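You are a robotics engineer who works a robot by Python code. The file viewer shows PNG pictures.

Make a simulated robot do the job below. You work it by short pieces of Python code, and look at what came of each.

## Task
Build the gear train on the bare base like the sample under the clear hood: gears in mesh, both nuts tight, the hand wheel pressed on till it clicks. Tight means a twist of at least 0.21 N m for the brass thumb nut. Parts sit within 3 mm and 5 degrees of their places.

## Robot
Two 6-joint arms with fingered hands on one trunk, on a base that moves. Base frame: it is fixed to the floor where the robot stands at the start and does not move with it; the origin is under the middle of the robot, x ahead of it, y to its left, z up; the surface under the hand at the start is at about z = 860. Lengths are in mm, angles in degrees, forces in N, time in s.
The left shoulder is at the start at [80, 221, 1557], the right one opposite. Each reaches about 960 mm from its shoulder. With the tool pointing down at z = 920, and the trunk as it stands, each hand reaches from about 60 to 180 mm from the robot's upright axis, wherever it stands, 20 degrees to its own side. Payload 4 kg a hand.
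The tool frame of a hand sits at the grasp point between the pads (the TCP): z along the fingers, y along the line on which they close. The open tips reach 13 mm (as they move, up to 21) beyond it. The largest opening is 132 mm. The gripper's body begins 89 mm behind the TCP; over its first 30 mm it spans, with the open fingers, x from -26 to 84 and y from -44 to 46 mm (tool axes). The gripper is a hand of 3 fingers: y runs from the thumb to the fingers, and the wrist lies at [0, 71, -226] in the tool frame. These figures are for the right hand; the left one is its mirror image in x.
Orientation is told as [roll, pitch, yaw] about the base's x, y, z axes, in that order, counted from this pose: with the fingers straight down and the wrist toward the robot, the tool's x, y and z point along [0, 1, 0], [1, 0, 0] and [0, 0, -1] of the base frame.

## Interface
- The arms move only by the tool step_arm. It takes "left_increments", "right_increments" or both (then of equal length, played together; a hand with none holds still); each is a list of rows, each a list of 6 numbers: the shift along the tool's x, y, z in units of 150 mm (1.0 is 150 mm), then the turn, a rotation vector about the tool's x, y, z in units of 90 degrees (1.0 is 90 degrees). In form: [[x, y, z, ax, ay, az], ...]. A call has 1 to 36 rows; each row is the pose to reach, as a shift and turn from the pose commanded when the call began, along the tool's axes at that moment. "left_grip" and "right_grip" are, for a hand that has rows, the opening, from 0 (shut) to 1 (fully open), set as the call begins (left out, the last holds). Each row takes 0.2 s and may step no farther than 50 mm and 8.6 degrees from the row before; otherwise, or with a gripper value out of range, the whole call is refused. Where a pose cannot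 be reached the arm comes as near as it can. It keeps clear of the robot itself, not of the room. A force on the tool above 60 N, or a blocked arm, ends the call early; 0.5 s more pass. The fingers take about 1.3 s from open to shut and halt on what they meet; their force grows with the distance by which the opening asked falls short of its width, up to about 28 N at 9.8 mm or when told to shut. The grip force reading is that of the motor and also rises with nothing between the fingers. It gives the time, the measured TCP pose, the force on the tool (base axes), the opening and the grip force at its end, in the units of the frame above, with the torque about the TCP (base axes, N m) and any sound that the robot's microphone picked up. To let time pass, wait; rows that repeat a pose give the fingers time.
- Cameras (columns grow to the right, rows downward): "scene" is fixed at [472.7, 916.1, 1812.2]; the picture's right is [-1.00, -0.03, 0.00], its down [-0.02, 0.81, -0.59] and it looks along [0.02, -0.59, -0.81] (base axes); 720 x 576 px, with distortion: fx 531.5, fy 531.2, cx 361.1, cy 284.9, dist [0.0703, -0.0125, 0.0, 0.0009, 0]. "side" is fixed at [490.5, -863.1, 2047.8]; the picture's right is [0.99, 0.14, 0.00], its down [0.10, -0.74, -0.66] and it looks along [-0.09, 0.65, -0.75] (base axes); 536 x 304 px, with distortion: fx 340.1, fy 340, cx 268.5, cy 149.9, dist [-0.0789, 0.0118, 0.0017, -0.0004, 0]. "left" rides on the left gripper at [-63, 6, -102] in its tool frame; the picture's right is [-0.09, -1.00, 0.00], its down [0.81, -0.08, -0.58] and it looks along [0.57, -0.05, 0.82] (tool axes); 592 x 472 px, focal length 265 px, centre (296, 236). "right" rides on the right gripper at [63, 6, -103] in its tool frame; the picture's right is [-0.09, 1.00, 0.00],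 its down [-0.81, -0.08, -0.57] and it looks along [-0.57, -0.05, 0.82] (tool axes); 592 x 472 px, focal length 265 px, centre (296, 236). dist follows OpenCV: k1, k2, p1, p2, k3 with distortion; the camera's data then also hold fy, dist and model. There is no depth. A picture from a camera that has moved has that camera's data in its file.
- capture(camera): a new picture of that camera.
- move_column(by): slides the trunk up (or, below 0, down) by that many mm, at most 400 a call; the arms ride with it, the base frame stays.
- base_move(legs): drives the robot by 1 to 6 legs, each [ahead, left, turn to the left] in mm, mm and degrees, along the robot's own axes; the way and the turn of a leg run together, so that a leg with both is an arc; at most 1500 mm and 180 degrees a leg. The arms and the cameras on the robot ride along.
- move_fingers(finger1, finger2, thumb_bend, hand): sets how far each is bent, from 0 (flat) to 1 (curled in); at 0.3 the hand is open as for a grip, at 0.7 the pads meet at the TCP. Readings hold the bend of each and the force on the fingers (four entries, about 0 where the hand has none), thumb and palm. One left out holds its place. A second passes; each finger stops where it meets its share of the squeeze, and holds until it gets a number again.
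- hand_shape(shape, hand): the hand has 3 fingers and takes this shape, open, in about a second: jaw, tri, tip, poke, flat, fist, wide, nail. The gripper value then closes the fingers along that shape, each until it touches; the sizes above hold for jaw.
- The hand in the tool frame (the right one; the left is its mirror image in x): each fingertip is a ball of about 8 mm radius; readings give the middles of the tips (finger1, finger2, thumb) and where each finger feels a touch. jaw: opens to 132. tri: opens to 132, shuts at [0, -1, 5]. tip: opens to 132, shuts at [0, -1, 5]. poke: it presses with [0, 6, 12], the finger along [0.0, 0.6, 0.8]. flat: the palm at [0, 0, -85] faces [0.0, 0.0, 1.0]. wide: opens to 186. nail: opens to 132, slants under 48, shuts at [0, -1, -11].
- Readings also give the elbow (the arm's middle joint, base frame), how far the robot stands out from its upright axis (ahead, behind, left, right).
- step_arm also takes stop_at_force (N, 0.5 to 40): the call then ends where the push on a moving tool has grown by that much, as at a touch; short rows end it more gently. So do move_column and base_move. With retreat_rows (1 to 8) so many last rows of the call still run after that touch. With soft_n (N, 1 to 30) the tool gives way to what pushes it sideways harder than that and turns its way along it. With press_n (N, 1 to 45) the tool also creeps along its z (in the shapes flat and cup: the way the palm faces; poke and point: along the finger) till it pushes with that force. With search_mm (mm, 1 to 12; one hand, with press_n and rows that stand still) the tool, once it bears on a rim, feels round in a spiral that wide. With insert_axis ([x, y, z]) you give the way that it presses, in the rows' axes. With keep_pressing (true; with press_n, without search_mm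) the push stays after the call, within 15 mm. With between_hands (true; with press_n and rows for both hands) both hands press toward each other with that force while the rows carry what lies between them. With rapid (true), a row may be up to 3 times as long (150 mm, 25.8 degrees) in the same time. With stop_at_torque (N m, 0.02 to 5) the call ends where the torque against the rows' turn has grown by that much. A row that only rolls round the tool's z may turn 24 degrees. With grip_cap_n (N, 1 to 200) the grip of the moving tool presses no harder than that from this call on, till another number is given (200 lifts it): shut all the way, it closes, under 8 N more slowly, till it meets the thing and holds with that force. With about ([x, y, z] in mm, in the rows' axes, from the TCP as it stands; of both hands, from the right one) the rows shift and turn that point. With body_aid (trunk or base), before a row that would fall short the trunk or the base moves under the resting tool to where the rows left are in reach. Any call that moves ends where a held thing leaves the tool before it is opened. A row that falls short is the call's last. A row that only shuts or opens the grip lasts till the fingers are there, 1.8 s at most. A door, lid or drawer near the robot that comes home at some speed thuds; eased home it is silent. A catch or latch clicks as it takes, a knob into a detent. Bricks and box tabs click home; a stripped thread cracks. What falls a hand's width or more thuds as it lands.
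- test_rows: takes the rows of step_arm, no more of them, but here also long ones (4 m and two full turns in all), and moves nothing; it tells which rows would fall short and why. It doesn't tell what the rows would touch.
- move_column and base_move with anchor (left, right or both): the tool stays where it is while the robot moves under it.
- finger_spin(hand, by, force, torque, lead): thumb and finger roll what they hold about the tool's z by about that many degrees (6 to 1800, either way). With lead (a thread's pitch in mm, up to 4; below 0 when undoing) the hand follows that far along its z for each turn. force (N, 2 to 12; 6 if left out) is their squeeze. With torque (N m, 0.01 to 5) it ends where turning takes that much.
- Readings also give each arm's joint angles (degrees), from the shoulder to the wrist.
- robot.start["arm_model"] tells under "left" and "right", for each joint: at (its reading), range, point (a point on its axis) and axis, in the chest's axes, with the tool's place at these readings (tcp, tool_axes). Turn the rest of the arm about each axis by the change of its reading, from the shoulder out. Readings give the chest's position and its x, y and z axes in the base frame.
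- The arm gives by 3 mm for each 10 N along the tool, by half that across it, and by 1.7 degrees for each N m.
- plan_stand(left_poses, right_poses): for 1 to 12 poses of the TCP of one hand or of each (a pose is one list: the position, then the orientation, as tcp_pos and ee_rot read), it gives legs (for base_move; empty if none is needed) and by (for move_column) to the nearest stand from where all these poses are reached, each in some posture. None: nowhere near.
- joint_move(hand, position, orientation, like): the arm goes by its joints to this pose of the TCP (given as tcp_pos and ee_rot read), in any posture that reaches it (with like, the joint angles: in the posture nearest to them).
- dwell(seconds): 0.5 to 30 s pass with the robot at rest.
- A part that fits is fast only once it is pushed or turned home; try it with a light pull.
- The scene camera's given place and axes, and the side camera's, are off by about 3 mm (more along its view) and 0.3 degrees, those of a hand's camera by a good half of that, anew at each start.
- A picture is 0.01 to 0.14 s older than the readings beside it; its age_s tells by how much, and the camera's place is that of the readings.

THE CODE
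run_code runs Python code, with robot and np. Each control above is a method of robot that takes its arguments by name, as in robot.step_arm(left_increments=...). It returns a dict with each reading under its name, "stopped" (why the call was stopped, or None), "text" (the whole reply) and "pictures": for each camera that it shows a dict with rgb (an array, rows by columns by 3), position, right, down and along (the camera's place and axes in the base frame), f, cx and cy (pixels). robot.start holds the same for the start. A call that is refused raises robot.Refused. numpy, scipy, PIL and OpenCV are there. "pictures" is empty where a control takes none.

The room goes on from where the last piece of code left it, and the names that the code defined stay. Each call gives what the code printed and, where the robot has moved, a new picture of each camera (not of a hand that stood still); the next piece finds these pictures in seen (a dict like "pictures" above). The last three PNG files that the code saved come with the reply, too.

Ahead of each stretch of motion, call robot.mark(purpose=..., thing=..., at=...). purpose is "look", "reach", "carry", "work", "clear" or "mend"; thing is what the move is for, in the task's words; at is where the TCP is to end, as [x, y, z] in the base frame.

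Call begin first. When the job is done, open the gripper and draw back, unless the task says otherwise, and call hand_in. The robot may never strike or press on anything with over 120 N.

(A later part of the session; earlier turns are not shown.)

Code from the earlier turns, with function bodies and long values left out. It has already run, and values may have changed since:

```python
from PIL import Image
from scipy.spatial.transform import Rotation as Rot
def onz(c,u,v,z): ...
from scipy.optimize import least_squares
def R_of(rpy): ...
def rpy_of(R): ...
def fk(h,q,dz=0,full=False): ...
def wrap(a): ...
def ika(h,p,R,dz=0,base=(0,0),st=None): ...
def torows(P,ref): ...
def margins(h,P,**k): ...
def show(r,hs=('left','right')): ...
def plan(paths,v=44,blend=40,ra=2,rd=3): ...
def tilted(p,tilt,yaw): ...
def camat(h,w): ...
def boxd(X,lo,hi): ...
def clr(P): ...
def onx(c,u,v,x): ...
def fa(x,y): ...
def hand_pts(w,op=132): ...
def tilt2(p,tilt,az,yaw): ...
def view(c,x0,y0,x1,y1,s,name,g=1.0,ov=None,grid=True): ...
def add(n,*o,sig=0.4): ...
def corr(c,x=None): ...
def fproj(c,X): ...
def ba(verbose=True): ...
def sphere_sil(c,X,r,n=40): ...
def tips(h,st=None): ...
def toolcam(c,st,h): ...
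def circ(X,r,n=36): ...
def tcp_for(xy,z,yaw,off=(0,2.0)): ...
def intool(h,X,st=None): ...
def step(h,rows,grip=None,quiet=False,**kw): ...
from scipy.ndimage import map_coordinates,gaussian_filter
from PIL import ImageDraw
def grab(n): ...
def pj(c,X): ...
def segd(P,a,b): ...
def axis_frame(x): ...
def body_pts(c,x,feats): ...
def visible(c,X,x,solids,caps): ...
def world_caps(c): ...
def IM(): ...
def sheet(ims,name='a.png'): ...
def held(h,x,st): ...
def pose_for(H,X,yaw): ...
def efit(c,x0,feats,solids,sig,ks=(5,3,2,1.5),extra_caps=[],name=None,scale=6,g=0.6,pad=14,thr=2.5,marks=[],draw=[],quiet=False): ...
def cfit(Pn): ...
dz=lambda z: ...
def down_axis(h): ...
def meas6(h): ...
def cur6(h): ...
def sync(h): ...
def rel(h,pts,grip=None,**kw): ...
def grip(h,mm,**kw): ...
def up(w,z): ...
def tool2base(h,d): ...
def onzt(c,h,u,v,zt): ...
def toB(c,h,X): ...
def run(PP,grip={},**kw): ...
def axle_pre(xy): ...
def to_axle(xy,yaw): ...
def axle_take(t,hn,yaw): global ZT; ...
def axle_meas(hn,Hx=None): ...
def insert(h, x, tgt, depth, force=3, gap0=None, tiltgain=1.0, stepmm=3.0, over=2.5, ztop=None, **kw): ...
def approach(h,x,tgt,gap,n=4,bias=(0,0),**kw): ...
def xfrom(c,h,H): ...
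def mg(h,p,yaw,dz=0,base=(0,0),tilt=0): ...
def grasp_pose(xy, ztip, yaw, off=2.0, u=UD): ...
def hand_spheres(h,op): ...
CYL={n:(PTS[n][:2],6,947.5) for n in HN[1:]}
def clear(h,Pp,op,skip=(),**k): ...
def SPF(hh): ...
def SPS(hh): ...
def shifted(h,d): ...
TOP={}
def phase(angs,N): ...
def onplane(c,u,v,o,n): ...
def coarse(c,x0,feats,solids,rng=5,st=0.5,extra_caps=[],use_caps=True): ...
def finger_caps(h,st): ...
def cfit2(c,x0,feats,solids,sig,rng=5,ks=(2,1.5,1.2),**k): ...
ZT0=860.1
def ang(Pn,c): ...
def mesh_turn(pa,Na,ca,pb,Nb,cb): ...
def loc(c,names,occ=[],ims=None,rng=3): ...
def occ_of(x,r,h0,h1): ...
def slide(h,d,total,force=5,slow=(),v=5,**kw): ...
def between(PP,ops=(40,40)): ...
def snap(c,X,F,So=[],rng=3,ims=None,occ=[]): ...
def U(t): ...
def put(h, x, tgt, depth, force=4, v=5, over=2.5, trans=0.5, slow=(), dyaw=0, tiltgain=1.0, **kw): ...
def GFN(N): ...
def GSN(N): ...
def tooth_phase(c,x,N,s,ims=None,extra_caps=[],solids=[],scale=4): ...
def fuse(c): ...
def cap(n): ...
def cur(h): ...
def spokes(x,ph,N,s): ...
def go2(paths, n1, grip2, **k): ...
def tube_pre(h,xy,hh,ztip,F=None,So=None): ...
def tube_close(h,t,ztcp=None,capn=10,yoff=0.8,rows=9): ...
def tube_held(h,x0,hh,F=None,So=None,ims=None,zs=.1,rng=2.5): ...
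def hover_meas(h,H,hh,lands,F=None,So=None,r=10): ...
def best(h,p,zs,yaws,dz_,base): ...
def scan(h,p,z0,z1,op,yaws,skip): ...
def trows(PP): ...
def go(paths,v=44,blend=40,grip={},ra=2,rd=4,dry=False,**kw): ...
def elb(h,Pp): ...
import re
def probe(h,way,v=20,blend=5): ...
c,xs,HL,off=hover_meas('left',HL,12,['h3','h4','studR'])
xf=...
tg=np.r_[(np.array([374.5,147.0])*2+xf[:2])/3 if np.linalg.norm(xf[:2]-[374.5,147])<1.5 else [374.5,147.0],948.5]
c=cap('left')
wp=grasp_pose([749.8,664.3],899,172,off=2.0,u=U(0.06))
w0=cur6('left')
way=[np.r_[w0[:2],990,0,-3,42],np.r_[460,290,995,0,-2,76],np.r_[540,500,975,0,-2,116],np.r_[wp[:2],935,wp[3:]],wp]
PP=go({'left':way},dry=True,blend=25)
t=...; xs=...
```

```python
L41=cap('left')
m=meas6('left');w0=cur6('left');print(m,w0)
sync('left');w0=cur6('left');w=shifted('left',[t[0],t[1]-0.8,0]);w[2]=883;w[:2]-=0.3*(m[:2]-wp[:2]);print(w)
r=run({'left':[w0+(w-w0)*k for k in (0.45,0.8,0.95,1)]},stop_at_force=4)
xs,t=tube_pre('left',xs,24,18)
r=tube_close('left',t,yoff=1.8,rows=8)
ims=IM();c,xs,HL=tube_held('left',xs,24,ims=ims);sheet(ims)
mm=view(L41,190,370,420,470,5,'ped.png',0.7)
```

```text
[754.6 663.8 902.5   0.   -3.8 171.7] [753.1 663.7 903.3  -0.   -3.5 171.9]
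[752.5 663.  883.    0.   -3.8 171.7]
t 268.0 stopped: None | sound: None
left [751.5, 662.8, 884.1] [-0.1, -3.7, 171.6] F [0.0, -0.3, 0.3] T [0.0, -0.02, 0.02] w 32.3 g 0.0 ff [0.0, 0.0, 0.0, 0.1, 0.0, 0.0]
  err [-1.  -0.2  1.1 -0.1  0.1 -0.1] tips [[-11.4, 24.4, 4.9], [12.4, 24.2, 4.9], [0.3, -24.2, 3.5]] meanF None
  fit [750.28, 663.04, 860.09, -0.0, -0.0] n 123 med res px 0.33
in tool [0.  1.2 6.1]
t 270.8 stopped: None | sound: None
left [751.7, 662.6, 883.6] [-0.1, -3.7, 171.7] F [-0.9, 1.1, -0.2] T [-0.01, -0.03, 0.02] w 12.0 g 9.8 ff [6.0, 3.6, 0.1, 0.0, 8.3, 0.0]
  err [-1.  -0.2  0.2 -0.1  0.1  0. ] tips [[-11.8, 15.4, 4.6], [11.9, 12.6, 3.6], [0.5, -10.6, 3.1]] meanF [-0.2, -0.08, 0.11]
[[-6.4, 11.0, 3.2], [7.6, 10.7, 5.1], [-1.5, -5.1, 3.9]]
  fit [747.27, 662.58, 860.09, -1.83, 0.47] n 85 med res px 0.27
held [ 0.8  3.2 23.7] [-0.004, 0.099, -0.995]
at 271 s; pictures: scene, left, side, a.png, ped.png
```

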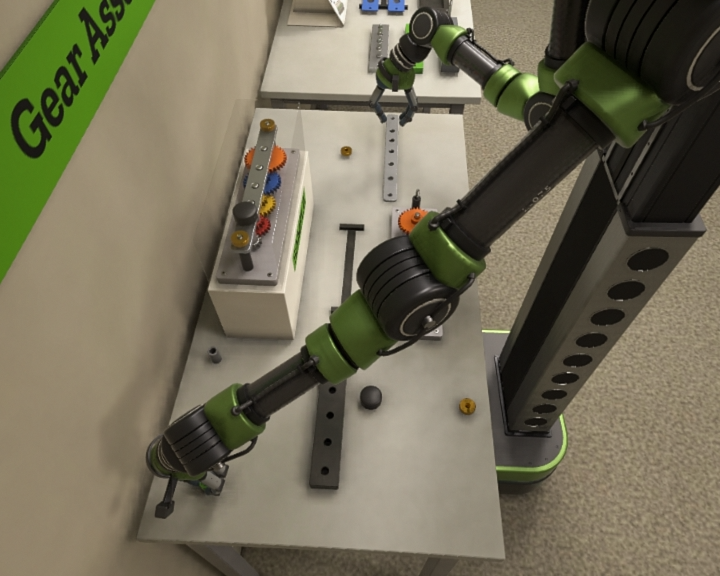

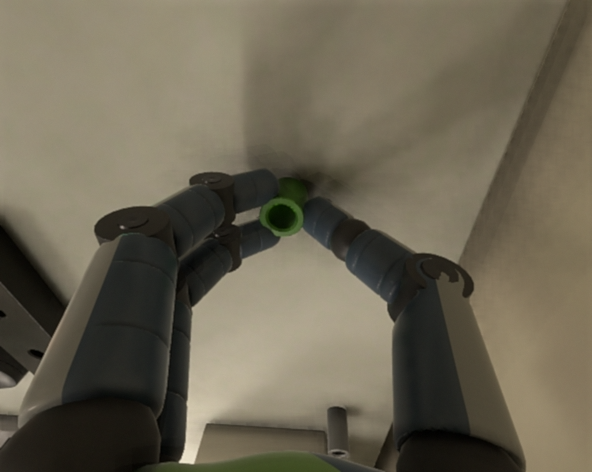

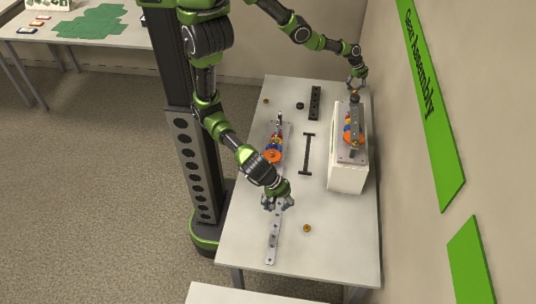

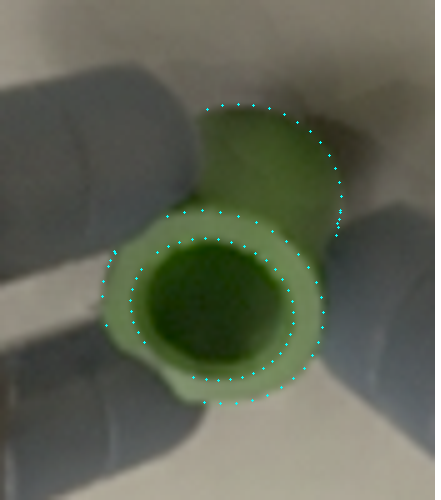

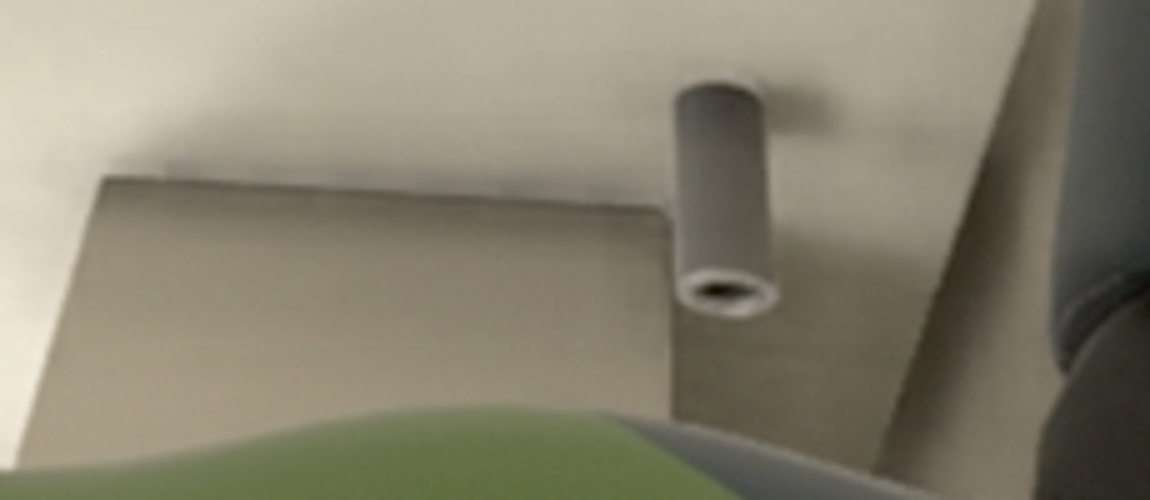

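```python
for q in [(105,178),(663,211),(1035,0),(875,470)]:
    try: print(q,onz(L41,mm(*q),ZT0))
    except Exception as e: print(e)
try: print('grey top',onz(L41,mm(727,293),ZT0+36))
except Exception as e: print(e)
wh=pose_for(HL,[375.8,196.7,957],39);print(wh)
way=[cur6('left')+dz(35),np.r_[540,510,975,0,-4,116],np.r_[455,300,997,0,-4,75],np.r_[wh[:2],997,wh[3:]],wh]
PP=go({'left':way},dry=True,blend=35,ra=3,rd=5);clear('left',PP['left'],12)
robot.mark(purpose='carry',thing='green spacer',at=[wh[0],wh[1],938])
r=go({'left':way},blend=35,ra=3,rd=5)
c,xs,HL,off=hover_meas('left',HL,24,['h3','h4'])
```

```text
onz() missing 1 required positional argument: 'z'
onz() missing 1 required positional argument: 'z'
onz() missing 1 required positional argument: 'z'
onz() missing 1 required positional argument: 'z'
onz() missing 1 required positional argument: 'z'
[371.9 192.7 980.3  -0.3  -5.7  39. ]
left 23 margins [16, 26, 37, 47, 43, 37, 31, 26, 21, 17, 15, 14, 13, 13, 13, 12, 11, 10, 10, 9, 9, 10, 11]
test: every row is in reach
left fingertips at the last pose, as now bent (base frame): [[393.0, 192.0, 976.0], [376.0, 209.0, 977.0], [365.0, 185.0, 976.0]]
left clearance {'table': 14.1, 'h2': 22.5}
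left 23 margins [16, 26, 37, 47, 43, 37, 31, 26, 21, 17, 15, 14, 13, 13, 13, 12, 11, 10, 10, 9, 9, 10, 11]
test: every row is in reach
left fingertips at the last pose, as now bent (base frame): [[393.0, 192.0, 976.0], [376.0, 209.0, 977.0], [365.0, 185.0, 976.0]]
t 276.6 stopped: None | sound: None
left [373.5, 191.5, 979.0] [-0.5, -5.8, 39.2] F [-0.1, 0.4, 0.0] T [0.01, 0.0, -0.02] w 9.5 g 6.6 ff [5.3, 2.6, 0.0, 0.0, 5.4, 0.1]
  err [ 1.6 -1.2 -1.3 -0.2 -0.1  0.2] tips [[-12.3, 15.9, 4.1], [13.0, 13.3, 5.0], [-0.6, -11.9, 3.4]] meanF None
  fit [378.08, 194.0, 955.8, -5.17, -0.29] n 98 med res px 0.33
held [-0.6  3.6 23.8] [0.045, 0.027, -0.999]
   h3 [-0.44, -0.16]
   h4 [-0.1, 0.27]
at 277 s; pictures: scene, left, side, a.png
```

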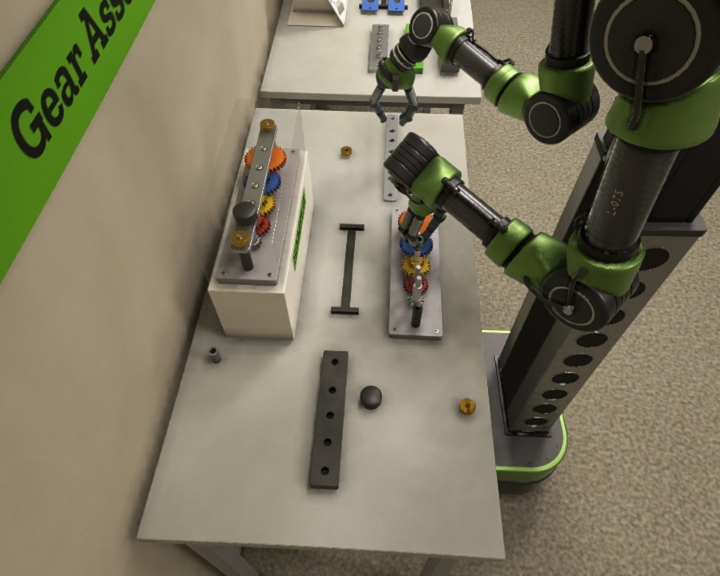

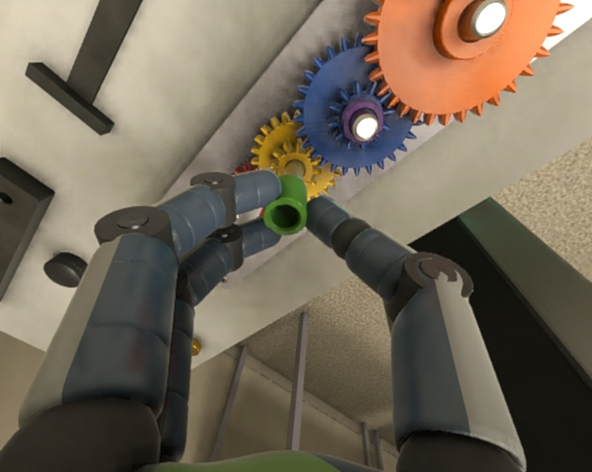

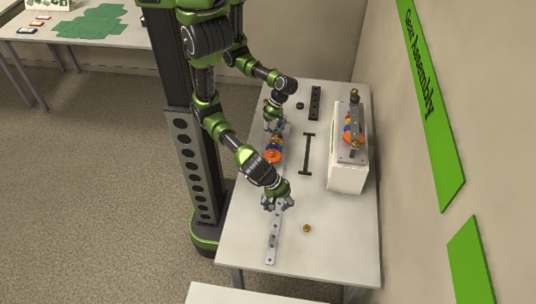

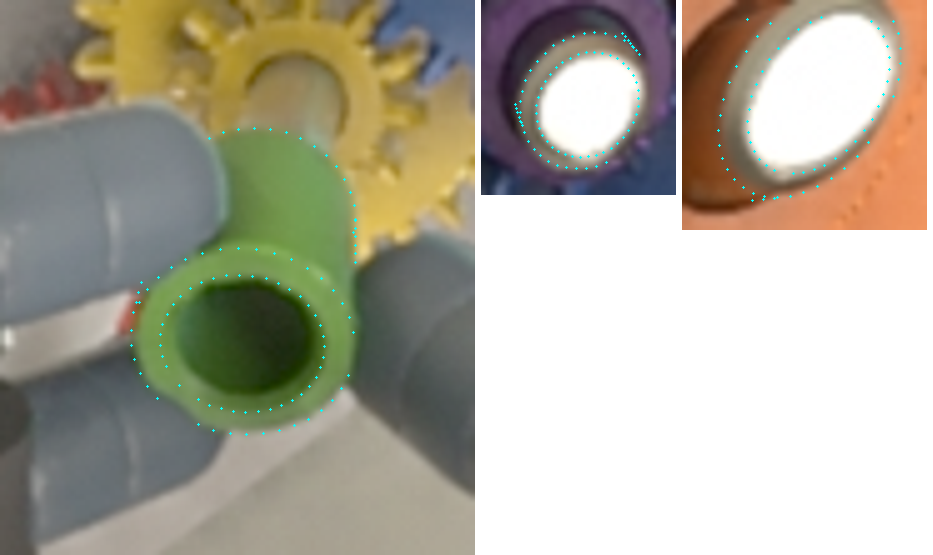

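```python
r=put('left',xs,TOP['h2']+[-0.3,0,0],34,force=4,trans=0.3,tiltgain=0.8,over=1.0)
c=cap('left');L42=c;print(xfrom(c,'left',HL))
```

```text
shift [-0.8  2.4  0.1  2.4  3.4 -0.2] gap 7.3 expect z 938.6 14
t 279.9 stopped: None | sound: None
left [372.3, 194.7, 936.6] [2.0, -2.4, 38.9] F [-1.4, 0.3, -0.5] T [0.02, 0.02, 0.01] w 11.1 g 7.2 ff [5.1, 2.7, 0.1, 0.1, 5.6, 0.0]
  err [ 0.5  0.1 -1.  -0.1 -0.  -0. ] tips [[-12.2, 14.5, 5.6], [13.0, 13.3, 5.0], [-0.6, -11.9, 3.4]] meanF None
[375.8 196.9 913.3  -1.   -0.1]
at 280 s; pictures: scene, left, side
```

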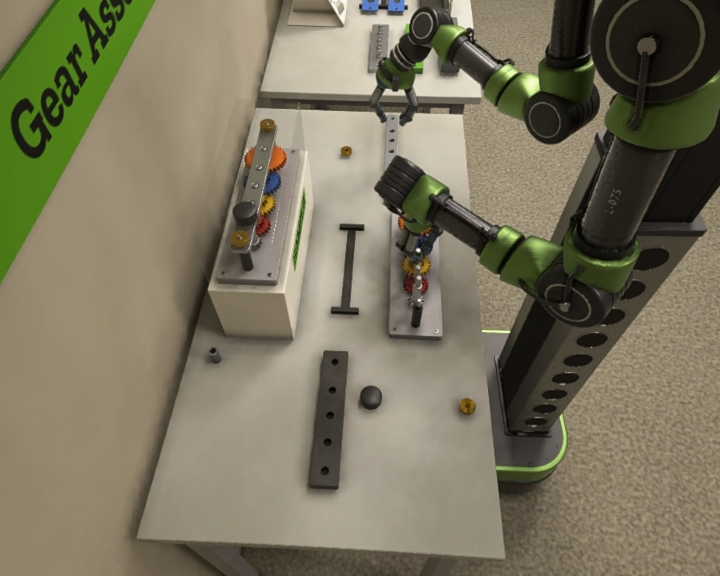

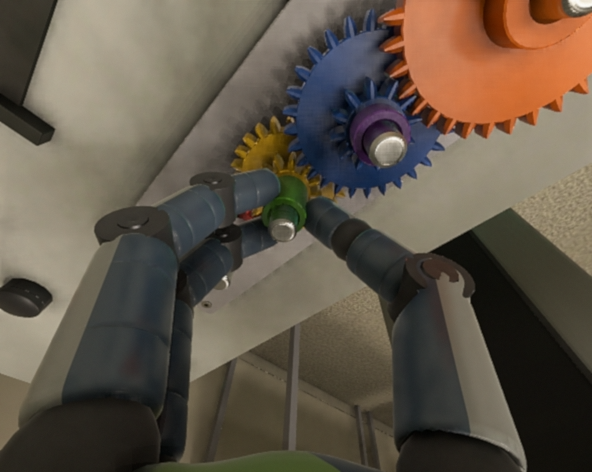

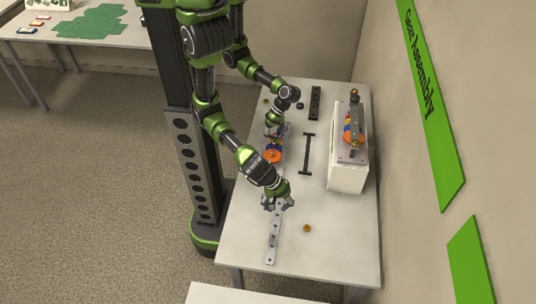

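```python
cc=corr(L41)
def P5(u,v,x0=190,y0=370,s=5): return (u+.5)/s-.5+x0,(v+.5)/s-.5+y0
for q in [(105,178),(663,211),(1035,0),(875,470)]: print(q,onz(cc,*P5(*q),ZT0))
print('grey top',onz(cc,*P5(727,293),ZT0+36))
xg1=cfit2(L41,np.r_[780,421,ZT0,0,0],SPF(36),SPS(36),[4,4,.05,.1,.1],rng=4,name='g.png',scale=8)
S=cap('scene');view(S,190,220,330,380,6,'s.png',1.0)
D=cap('side');view(D,310,70,400,200,7,'d.png',1.0)
```

```text
(105, 178) [631.3 367.4 860.1]
(663, 211) [770.1 364.9 860.1]
(1035, 0) [841.5 465.7 860.1]
(875, 470) [837.5 190.  860.1]
grey top [781.6 420.4 896.1]
  fit [781.61, 418.44, 860.1, 0.01, -0.0] n 140 med res px 0.33
at 280 s; pictures: g.png, s.png, d.png
```

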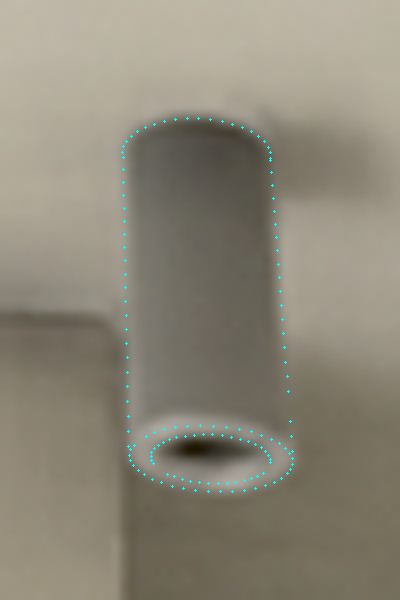

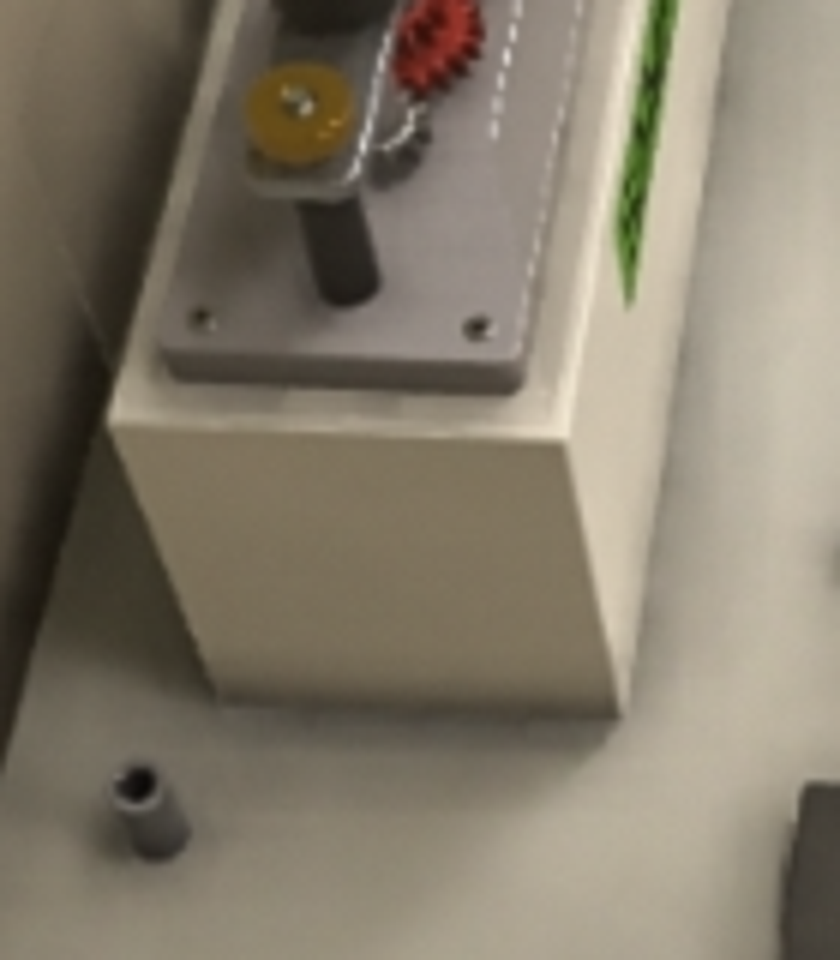

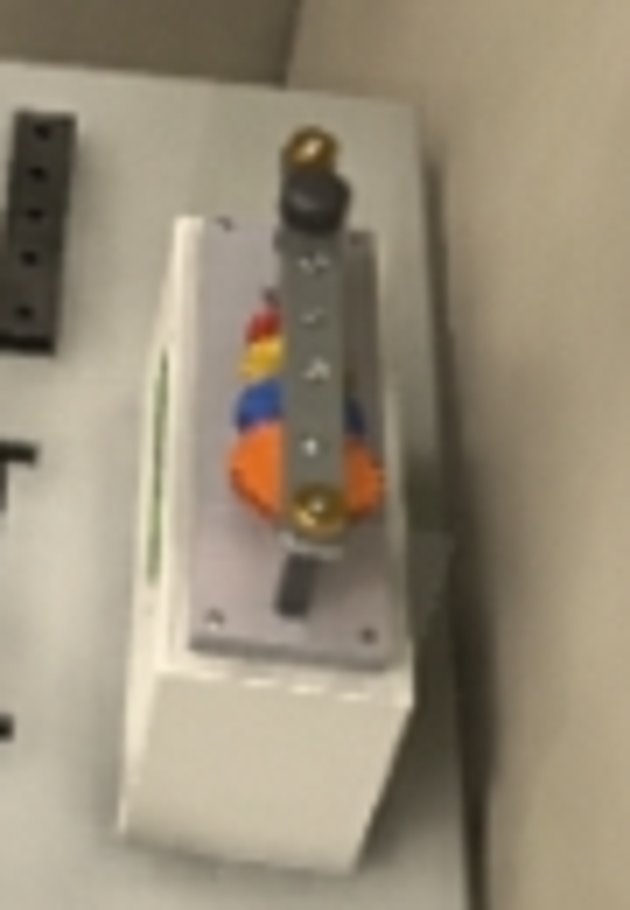

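```python
Sc=corr(S) if 'st' in S else S
def P6(u,v,x0=190,y0=220,s=6): return (u+.5)/s-.5+x0,(v+.5)/s-.5+y0
for q in [(217,697),(622,715),(0,770),(105,425)]: print(q,onz(Sc,*P6(*q),ZT0))
print('grey',onz(Sc,*P6(137,783),ZT0+36))
for q in [(110,428),(568,440)]: print('top',[onz(Sc,*P6(*q),z).round(0).tolist() for z in (1030,1035)])
def hclr(h,w,op,yb=369):
    Sp=hand_spheres(h,op);X=w[:3]+Sp[:,:3]@R_of(w[3:]).T;r=Sp[:,3];s=ika(h,w[:3],R_of(w[3:]))
    if not s: return None
    p=fk(h,s[0][0],full=True)[2];Xa=np.array([p[3]+(p[5]-p[3])*t for t in np.linspace(0,1,8)])
    return dict(hood=round((boxd(X,[628,0,850],[771,yb,1180])-r).min()),wall=round((850-X[:,0]-r).min()),arm=round((boxd(Xa,[628,0,850],[771,yb,1180])-50).min()),m=int(s[0][1]))
def lean_pose(xy,ztip,yaw,lean,off=1.8):
    # lean: degrees that the hand's top leans toward base x and y
    R=Rot.from_rotvec(np.radians([-lean[1],lean[0],0])).as_matrix()@R_of([0,0,yaw]);r=rpy_of(R);r[2]=yaw+wrap(r[2]-yaw)
    return np.r_[np.r_[xy[:2],ztip]-R@[0,off,4.5],r]
for yaw in (130,140,150,160):
    for lean in ((0,0),(-3,3),(-4,6)):
        w=lean_pose([781,420],888,yaw,lean);print(yaw,lean,hclr('left',w,32),hclr('left',w+dz(25),32))
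```

```text
(217, 697) [771.5 366.1 860.1]
(622, 715) [631.1 369.5 860.1]
(0, 770) [839.4 396.5 860.1]
(105, 425) [833.  252.6 860.1]
grey [780.3 419.9 896.1]
top [[767.0, 372.0, 1030.0], [766.0, 376.0, 1035.0]]
top [[629.0, 373.0, 1030.0], [628.0, 376.0, 1035.0]]
130 (0, 0) {'hood': 9, 'wall': -4, 'arm': 43, 'm': 21} {'hood': 9, 'wall': -4, 'arm': 42, 'm': 30}
130 (-3, 3) {'hood': 14, 'wall': 3, 'arm': 52, 'm': 24} {'hood': 14, 'wall': 3, 'arm': 52, 'm': 32}
130 (-4, 6) {'hood': 21, 'wall': 5, 'arm': 62, 'm': 23} {'hood': 21, 'wall': 5, 'arm': 62, 'm': 31}
140 (0, 0) {'hood': 9, 'wall': 5, 'arm': 35, 'm': 25} {'hood': 9, 'wall': 5, 'arm': 35, 'm': 33}
140 (-3, 3) {'hood': 15, 'wall': 11, 'arm': 45, 'm': 28} {'hood': 15, 'wall': 11, 'arm': 45, 'm': 35}
140 (-4, 6) {'hood': 21, 'wall': 13, 'arm': 55, 'm': 27} {'hood': 21, 'wall': 13, 'arm': 55, 'm': 35}
150 (0, 0) {'hood': 9, 'wall': 14, 'arm': 27, 'm': 28} {'hood': 9, 'wall': 14, 'arm': 27, 'm': 36}
150 (-3, 3) {'hood': 15, 'wall': 17, 'arm': 38, 'm': 31} {'hood': 15, 'wall': 17, 'arm': 38, 'm': 38}
150 (-4, 6) {'hood': 21, 'wall': 18, 'arm': 48, 'm': 30} {'hood': 21, 'wall': 18, 'arm': 48, 'm': 38}
160 (0, 0) {'hood': 10, 'wall': 10, 'arm': 18, 'm': 26} {'hood': 10, 'wall': 10, 'arm': 19, 'm': 23}
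160 (-3, 3) {'hood': 15, 'wall': 13, 'arm': 30, 'm': 31} {'hood': 15, 'wall': 13, 'arm': 31, 'm': 27}
160 (-4, 6) {'hood': 21, 'wall': 14, 'arm': 40, 'm': 33} {'hood': 21, 'wall': 14, 'arm': 41, 'm': 30}
at 280 s; pictures: none, as the robot has not moved
```

```python
CYL['h2s']=(np.array([376,196.8]),10,938.5)
wp=lean_pose([780.3,420.3],911,150,(-3,3));print(wp)
w0=cur6('left')
way=[np.r_[w0[:2],995,1,-2,40],np.r_[470,360,1000,0,0,88],np.r_[620,500,965,wp[3:5],130],np.r_[750,455,930,wp[3:]],wp]
PP=go({'left':way},dry=True,blend=30,rd=6);clear('left',PP['left'][1:],30,skip=('h2','h2s','orange','bpin','blue'))
print([hclr('left',w,30) for w in PP['left'][-10:]])
print(trows({'left':list(PP['left'])+[up(wp,892)]})[:30])
```

```text
[781.6 419.6 915.6   1.1   4.1 150. ]
left 22 margins [12, 9, 8, 8, 9, 10, 10, 11, 12, 14, 17, 20, 24, 29, 36, 44, 49, 44, 42, 42, 39, 37]
test: every row is in reach
left fingertips at the last pose, as now bent (base frame): [[775.0, 437.0, 909.0], [764.0, 416.0, 910.0], [792.0, 414.0, 913.0]]
left clearance {'hood': 6.5, 'wall': 18.0, 'h1': 9.3, 'h3': 24.7, 'h3s': 22.7}
[{'hood': 49, 'wall': 192, 'arm': 138, 'm': 24}, {'hood': 71, 'wall': 172, 'arm': 150, 'm': 29}, {'hood': 80, 'wall': 145, 'arm': 143, 'm': 36}, {'hood': 70, 'wall': 112, 'arm': 117, 'm': 44}, {'hood': 62, 'wall': 85, 'arm': 94, 'm': 49}, {'hood': 53, 'wall': 61, 'arm': 77, 'm': 44}, {'hood': 40, 'wall': 42, 'arm': 64, 'm': 42}, {'hood': 28, 'wall': 29, 'arm': 51, 'm': 42}, {'hood': 19, 'wall': 22, 'arm': 43, 'm': 39}, {'hood': 15, 'wall': 18, 'arm': 38, 'm': 37}]
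every row is in reach
left fin
at 280 s; pictures: scene, side
```

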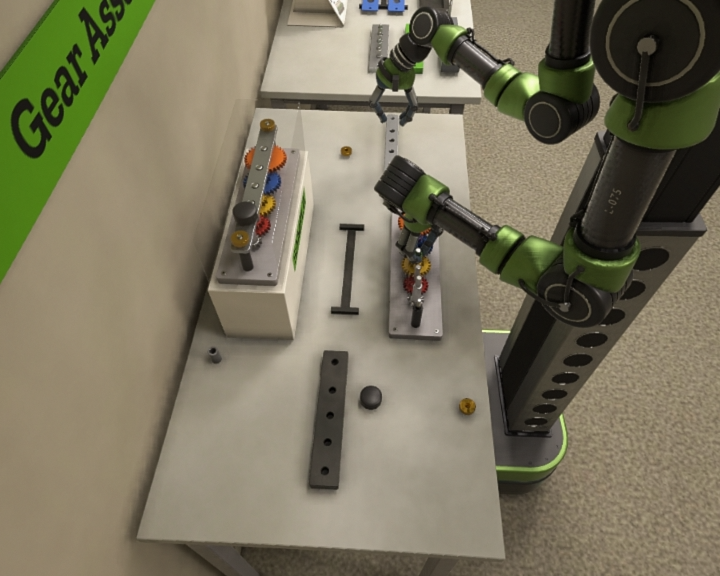

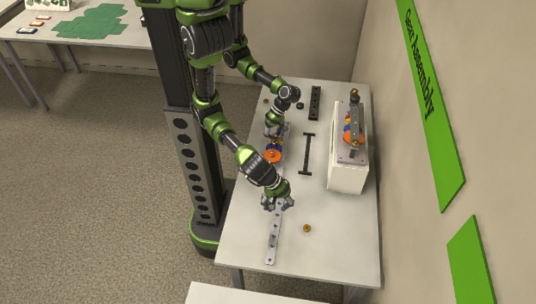

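```python
wp[2]=918;way[-1]=wp
robot.mark(purpose='clear',thing='green spacer',at=[w0[0],w0[1],995])
r=rel('left',[[0,0,1],[0,0,1]],29)
robot.mark(purpose='reach',thing='grey spacer',at=[wp[0],wp[1],893])
r=go({'left':way},blend=30,rd=7)
xs,t=tube_pre('left',[780.3,420.3],36,29)
```

```text
t 280.9 stopped: None | sound: None
left [371.7, 194.1, 937.5] [2.0, -2.4, 38.9] F [0.0, 0.5, -0.2] T [0.05, -0.02, -0.02] w 29.8 g 0.1 ff [0.0, 0.1, 0.1, 0.0, 0.0, 0.0]
  err [-0.3 -0.5 -0.7 -0.  -0.  -0. ] tips [[-12.3, 24.2, 5.0], [11.8, 22.3, 4.5], [0.0, -21.4, 4.2]] meanF None
left 22 margins [12, 9, 8, 9, 9, 10, 10, 11, 13, 15, 18, 21, 26, 31, 39, 46, 47, 44, 42, 41, 39, 38]
test: every row is in reach
left fingertips at the last pose, as now bent (base frame): [[767.0, 442.0, 911.0], [757.0, 420.0, 912.0], [801.0, 409.0, 916.0]]
t 285.8 stopped: None | sound: None
left [781.0, 420.5, 917.8] [1.3, 4.0, 150.1] F [0.7, 0.4, -0.6] T [0.0, -0.03, -0.04] w 30.5 g 0.1 ff [0.0, 0.0, 0.1, 0.1, 0.1, 0.0]
  err [-0.6  0.9 -0.2  0.2 -0.1  0.1] tips [[-12.3, 23.0, 5.0], [11.7, 22.8, 4.6], [0.4, -23.0, 3.8]] meanF None
  fit [780.11, 420.12, 860.1, -0.01, -0.01] n 140 med res px 0.35
in tool [-0.1  2.6 28.5]
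at 286 s; pictures: scene, left, side, a.png
```

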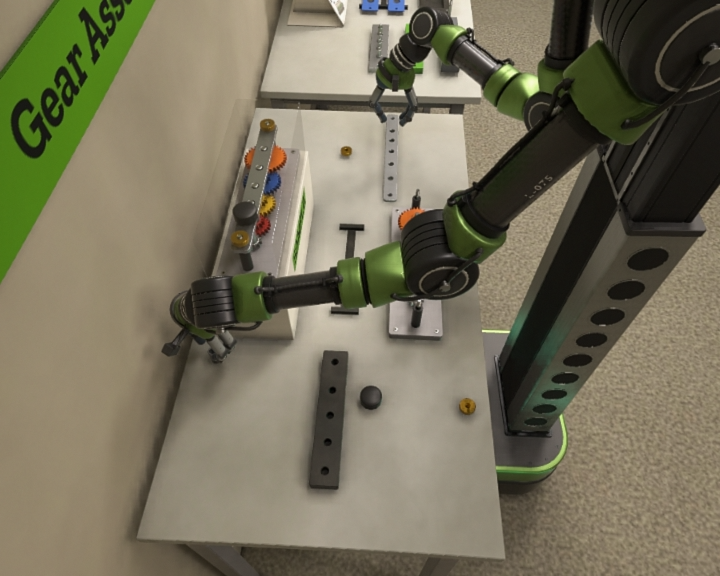

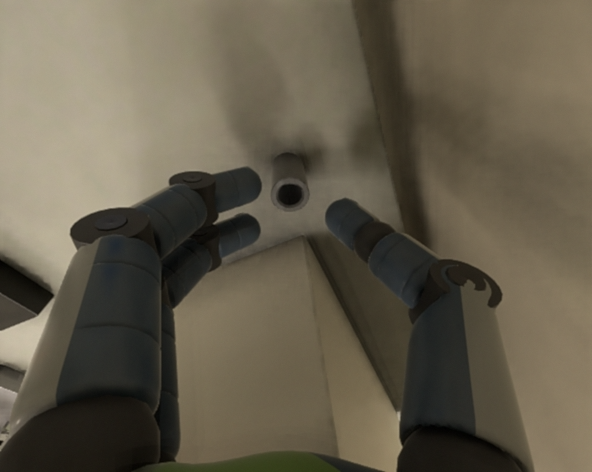

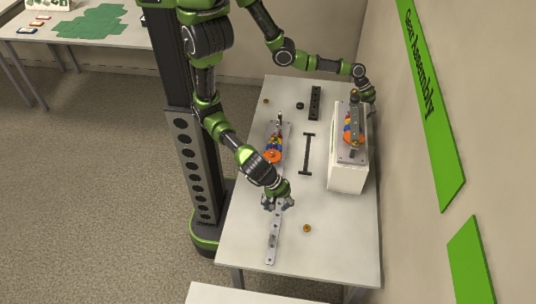

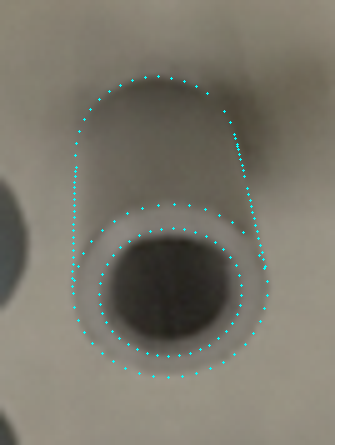

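```python
w0=cur6('left');m=meas6('left');w=lean_pose(xs[:2],888.5,150,(-3,3),off=3.0);w[:2]+=0.5*(w0-m)[:2];print(w0,m,w)
r=run({'left':[w0+(w-w0)*k for k in (0.4,0.75,0.95,1)]},stop_at_force=4)
xs,t=tube_pre('left',xs,36,29)
r=tube_close('left',t,yoff=3.0,rows=8,capn=11)
ims=IM();c,xs,HL=tube_held('left',xs,36,ims=ims);sheet(ims)
```

```text
[781.4 420.  917.9   1.2   4.1 150.1] [780.9 420.3 917.7   1.3   4.  150.1] [782.7 418.7 893.2   1.1   4.1 150. ]
t 287.4 stopped: None | sound: None
left [782.0, 419.7, 893.0] [1.3, 4.0, 150.1] F [0.2, -0.1, 0.2] T [0.01, -0.02, 0.03] w 30.5 g 0.1 ff [0.0, 0.1, 0.1, 0.0, 0.0, 0.0]
  err [-0.7  1.  -0.2  0.2 -0.1  0.1] tips [[-12.3, 23.0, 5.0], [11.7, 22.8, 4.6], [0.4, -23.0, 3.8]] meanF None
  fit [780.65, 421.03, 860.1, 0.01, -0.01] n 139 med res px 0.33
in tool [-0.1  2.4  3.9]
t 289.8 stopped: None | sound: None
left [782.7, 418.7, 892.6] [1.3, 4.0, 150.1] F [-0.7, 0.0, -0.1] T [-0.03, 0.02, 0.0] w 13.7 g 7.8 ff [3.3, 3.2, 0.1, 0.0, 5.8, 0.1]
  err [-0.3 -0.2 -0.6  0.1 -0.1  0. ] tips [[-12.4, 14.5, 4.8], [11.7, 14.7, 5.5], [0.5, -13.0, 2.6]] meanF [-0.18, 0.49, 0.11]
[[-5.4, 12.3, 5.2], [7.8, 10.4, 5.0], [0.5, -5.6, 3.1]]
  fit [781.71, 419.26, 860.07, -3.17, 2.1] n 117 med res px 0.35
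held [ 0.1  4.4 32.4] [0.018, -0.004, -1.0]
at 290 s; pictures: scene, left, side, a.png
```

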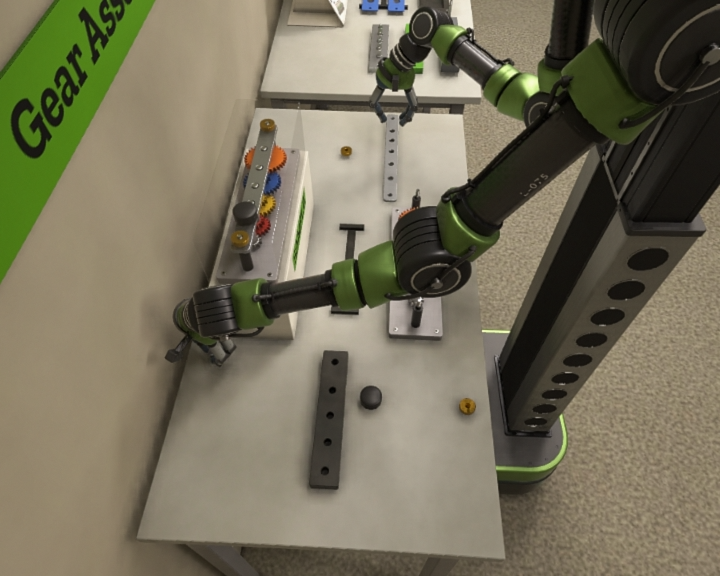

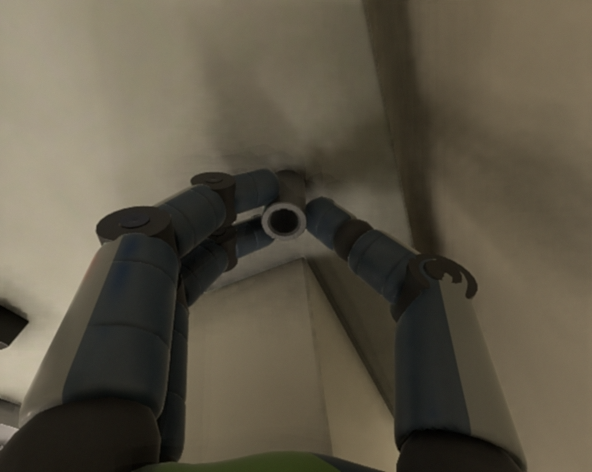

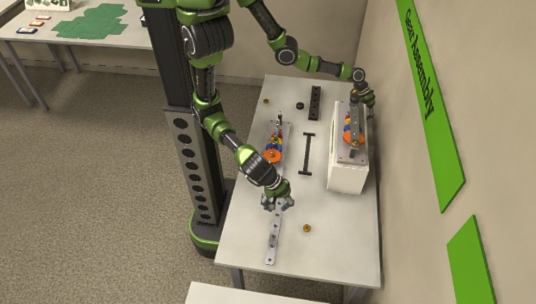

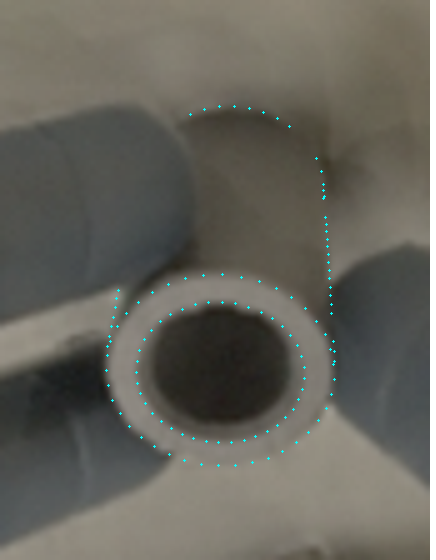

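```python
R16=cap('right');Image.fromarray(R16['rgb']).resize((1184,944),Image.BICUBIC).save('r.png')
print(meas6('right'),cur6('right'))
```

```text
[ 429.5 -201.8  982.5   -0.1   -0.1 -181.2] [ 428.3 -201.5  982.8   -0.1   -0.1 -181.2]
at 290 s; pictures: r.png
```

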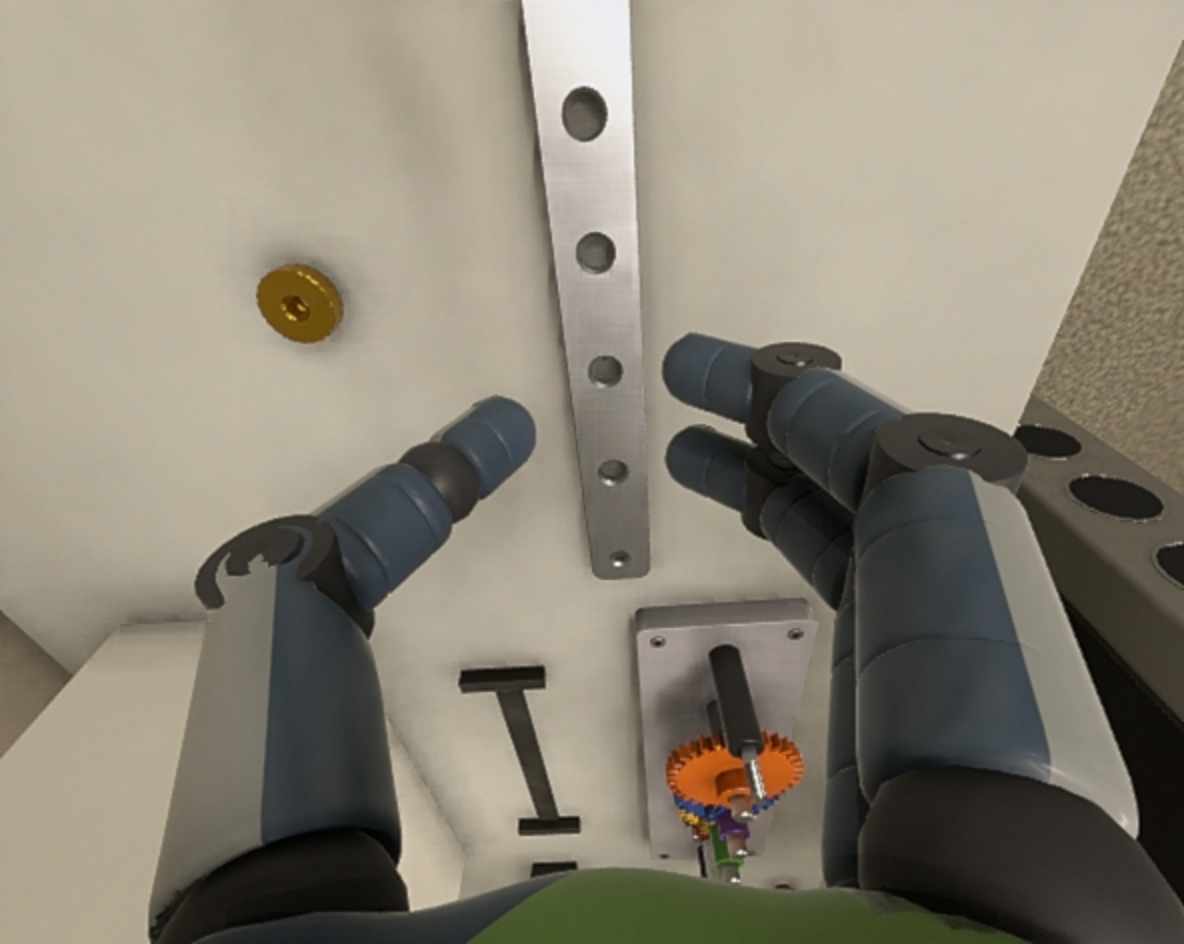

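```python
BS=np.array([-152.5,-92.5,-37.5,12.5,57.5,97.5,152.5])
BP=dict(w=15.,L=167.5,t=8.8,r=7.2,rs=5.2)
def bR(x): return Rot.from_euler('ZYX',x[3:6][::-1],degrees=True).as_matrix()   # x: centre of underside, roll (about its length), pitch, heading of the drive end
def bpts(B):
    X=[];T=[];K=[]
    for i,s in enumerate(BS):
        r=B['rs'] if i in(0,6) else B['r'];a=np.linspace(0,2*np.pi,36,endpoint=False)
        X.append(np.c_[s+r*np.cos(a),r*np.sin(a),0*a+B['t']]);T.append(np.c_[-np.sin(a),np.cos(a),0*a]);K+=[i]*36
    s=np.linspace(-B['L']+6,B['L']-6,110)
    for sg in(1,-1): X.append(np.c_[s,0*s+sg*B['w'],0*s+B['t']]);T.append(np.tile([1,0,0],(len(s),1)));K+=[7 if sg>0 else 8]*len(s)
    t=np.linspace(-9,9,10)
    for sg in(1,-1): X.append(np.c_[0*t+sg*B['L'],t,0*t+B['t']]);T.append(np.tile([0,1,0],(len(t),1)));K+=[9]*len(t)
    return np.vstack(X),np.vstack(T).astype(float),np.array(K)
def bfit(cs,x0,sig,B=BP,free=(),ks=(4,3,2,1.5),skip=(),name=None,occ=[],thr=2.5,sc=2):
    x0=np.array(x0,float);z=np.r_[x0,[B[k] for k in free]];z0=z.copy();sg=np.r_[sig,[2.]*len(free)]
    def W(z):
        b=dict(B);b.update(dict(zip(free,z[6:])));X,T,K=bpts(b);R=bR(z);return z[:3]+X@R.T,T@R.T,K
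    pre=[(corr(c),gaussian_filter(255*(c['rgb']/255.)**0.7,(0.6,0.6,0)),world_caps(c)+list(occ)) for c in cs]
    for k in ks:
        X,Tg,K=W(z);obs=[]
        for cc,img,caps in pre:
            p=pj(cc,X);t=pj(cc,X+0.1*Tg)-p;t/=np.linalg.norm(t,axis=1)[:,None];n=np.c_[-t[:,1],t[:,0]]
            ok=visible(cc,X,np.zeros(5),[],caps)&(p[:,0]>3)&(p[:,1]>3)&(p[:,0]<img.shape[1]-4)&(p[:,1]<img.shape[0]-(45 if cc['cam'] in('left','right') else 4))&~np.isin(K,skip)&((X-cc['position'])@cc['along']>20)
            ds=np.arange(-k-.5,k+.51,0.25);S=p[:,None,:]+n[:,None,:]*ds[None,:,None]
            V=np.stack([map_coordinates(img[...,j],[S[...,1],S[...,0]],order=3,mode='nearest') for j in range(3)],-1)
            G=np.linalg.norm(V[:,4:]-V[:,:-4],axis=-1)/np.sqrt(3);dd=ds[2:-2]
            j=np.argmax(G*np.exp(-0.5*(dd/(1.2*k))**2),1);i=np.arange(len(p));ok&=(j>0)&(j<len(dd)-1)&(G[i,j]>thr)
            j=np.clip(j,1,len(dd)-2);den=G[i,j-1]-2*G[i,j]+G[i,j+1];off=dd[j]+0.25*np.clip(0.5*(G[i,j-1]-G[i,j+1])/np.where(abs(den)>1e-6,den,-1),-2,2)
            obs.append((cc,ok,p+n*off[:,None],n,np.sqrt(np.clip(G[i,j]/15,0.1,1))))
        def res(z):
            X=W(z)[0];return np.concatenate([((pj(cc,X)-E)*n).sum(1)[ok] for cc,ok,E,n,w in obs])
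        ww=np.concatenate([w[ok] for cc,ok,E,n,w in obs])
        def f(z):
            r=res(z)/max(0.5,k/4);return np.r_[np.sign(r)*np.sqrt(np.log1p(r*r))*ww*0.5,(z-z0)/sg]
        z=least_squares(f,z,x_scale=np.minimum(sg,1)).x
    print('  bridge',np.round(z,2).tolist(),'n',len(ww),'med res %.2f'%np.median(abs(res(z))))
    if name:
        ims=[]
        for c,(cc,ok,E,n,w) in zip(cs,obs):
            p=pj(cc,W(z)[0])[ok]
            if not len(p): continue
            x0_,y0_=np.maximum(p.min(0)-25,0).astype(int);x1_,y1_=np.minimum(p.max(0)+25,c['rgb'].shape[1::-1]).astype(int)
            a=c['rgb'][y0_:y1_,x0_:x1_];im=Image.fromarray(a).resize((a.shape[1]*sc,a.shape[0]*sc),Image.BICUBIC);d=ImageDraw.Draw(im)
            for q in p:
                u,v=(q-[x0_,y0_]+.5)*sc-.5;d.ellipse([u-.8,v-.8,u+.8,v+.8],fill=(255,0,0))
            ims.append(im)
        sheet(ims,name)
    return z
xb0=np.r_[428.2,-201,ZT0,0,0,-91.3]
z=bfit([R16],xb0,[3,3,.3,.05,.05,1],free=('w','L','r','rs'),name='b.png',sc=4)
```

```text
bridge [428.8, -202.3, 860.04, -0.0, 0.0, -91.38, 16.44, 169.14, 7.75, 2.7] n 331 med res 0.14
at 290 s; pictures: b.png
```

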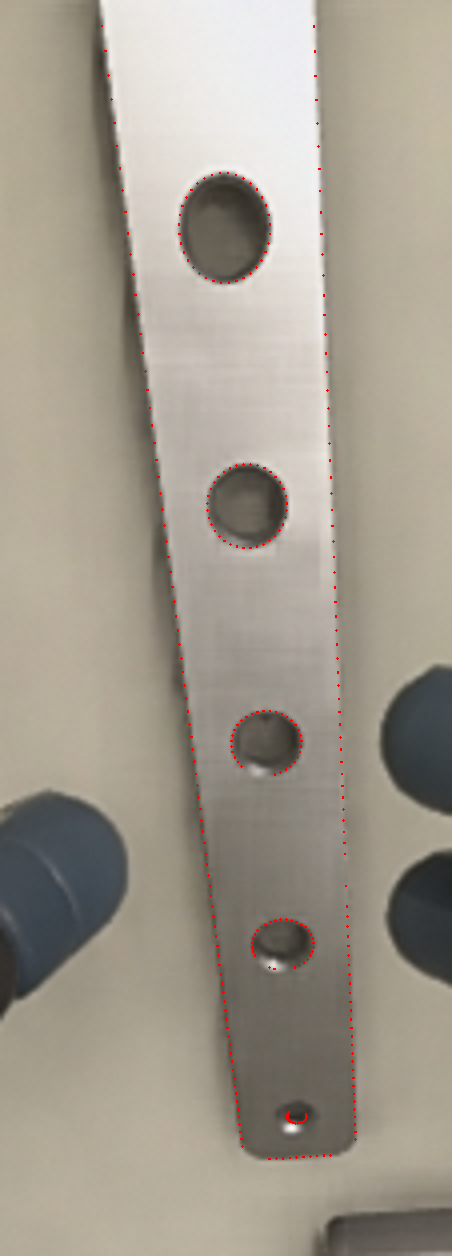

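```python
BP.update(w=16.5,L=169,r=7.7,rs=5.6);xb0=z[:6].copy()
sh=np.array([197.4,420.])
res_=[]
def wrist_pose(az,d,z,rel_=125):
    yaw=az+rel_;W=sh+d*np.array([np.cos(np.radians(az)),np.sin(np.radians(az))]);p=W-71*np.array([np.cos(np.radians(yaw)),np.sin(np.radians(yaw))]);return np.r_[p,z,0,0,yaw]
for z in (945,1000):
  for az in (10,20,30,40,50,60,75):
    way=[np.r_[620,500,960,0,0,135],wrist_pose(az,400,z)]+[wrist_pose(az,d,z) for d in range(330,120,-7)]
    t=trows({'left':way});m=re.search(r'short: row (\d+)',t)
    if m:
        i=int(m.group(1))-1;e=np.array(elb('left',[way[i-1]])[0])-[117.4,199,0];res_.append(e)
        print(z,az,'last ok d',330-7*(i-3),'elbow',e,re.search(r'\(row \d+: ([^;]*)',t).group(1))
    else: print(z,az,'ok')
```

```text
945 10 ok
945 20 last ok d 211 elbow [ -47.4  174.  1204. ] the arm would meet the robot's body
945 30 last ok d 218 elbow [ -31.4  157.  1201. ] the arm would meet the robot's body
945 40 last ok d 211 elbow [ -24.4  134.  1204. ] the arm would meet the robot's body
945 50 last ok d 218 elbow [  -3.4  123.  1201. ] the arm would meet the robot's body
945 60 last ok d 190 elbow [   1.6   87.  1212. ] the arm would meet the robot's body
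945 75 ok
1000 10 ok
1000 20 last ok d 218 elbow [ -41.4  177.  1201. ] the arm would meet the robot's body
1000 30 last ok d 218 elbow [ -31.4  156.  1201. ] the arm would meet the robot's body
1000 40 last ok d 218 elbow [ -19.4  138.  1201. ] the arm would meet the robot's body
1000 50 last ok d 218 elbow [  -3.4  123.  1201. ] the arm would meet the robot's body
1000 60 last ok d 190 elbow [   0.6   85.  1213. ] the arm would meet the robot's body
1000 75 ok
at 290 s; pictures: scene, side
```

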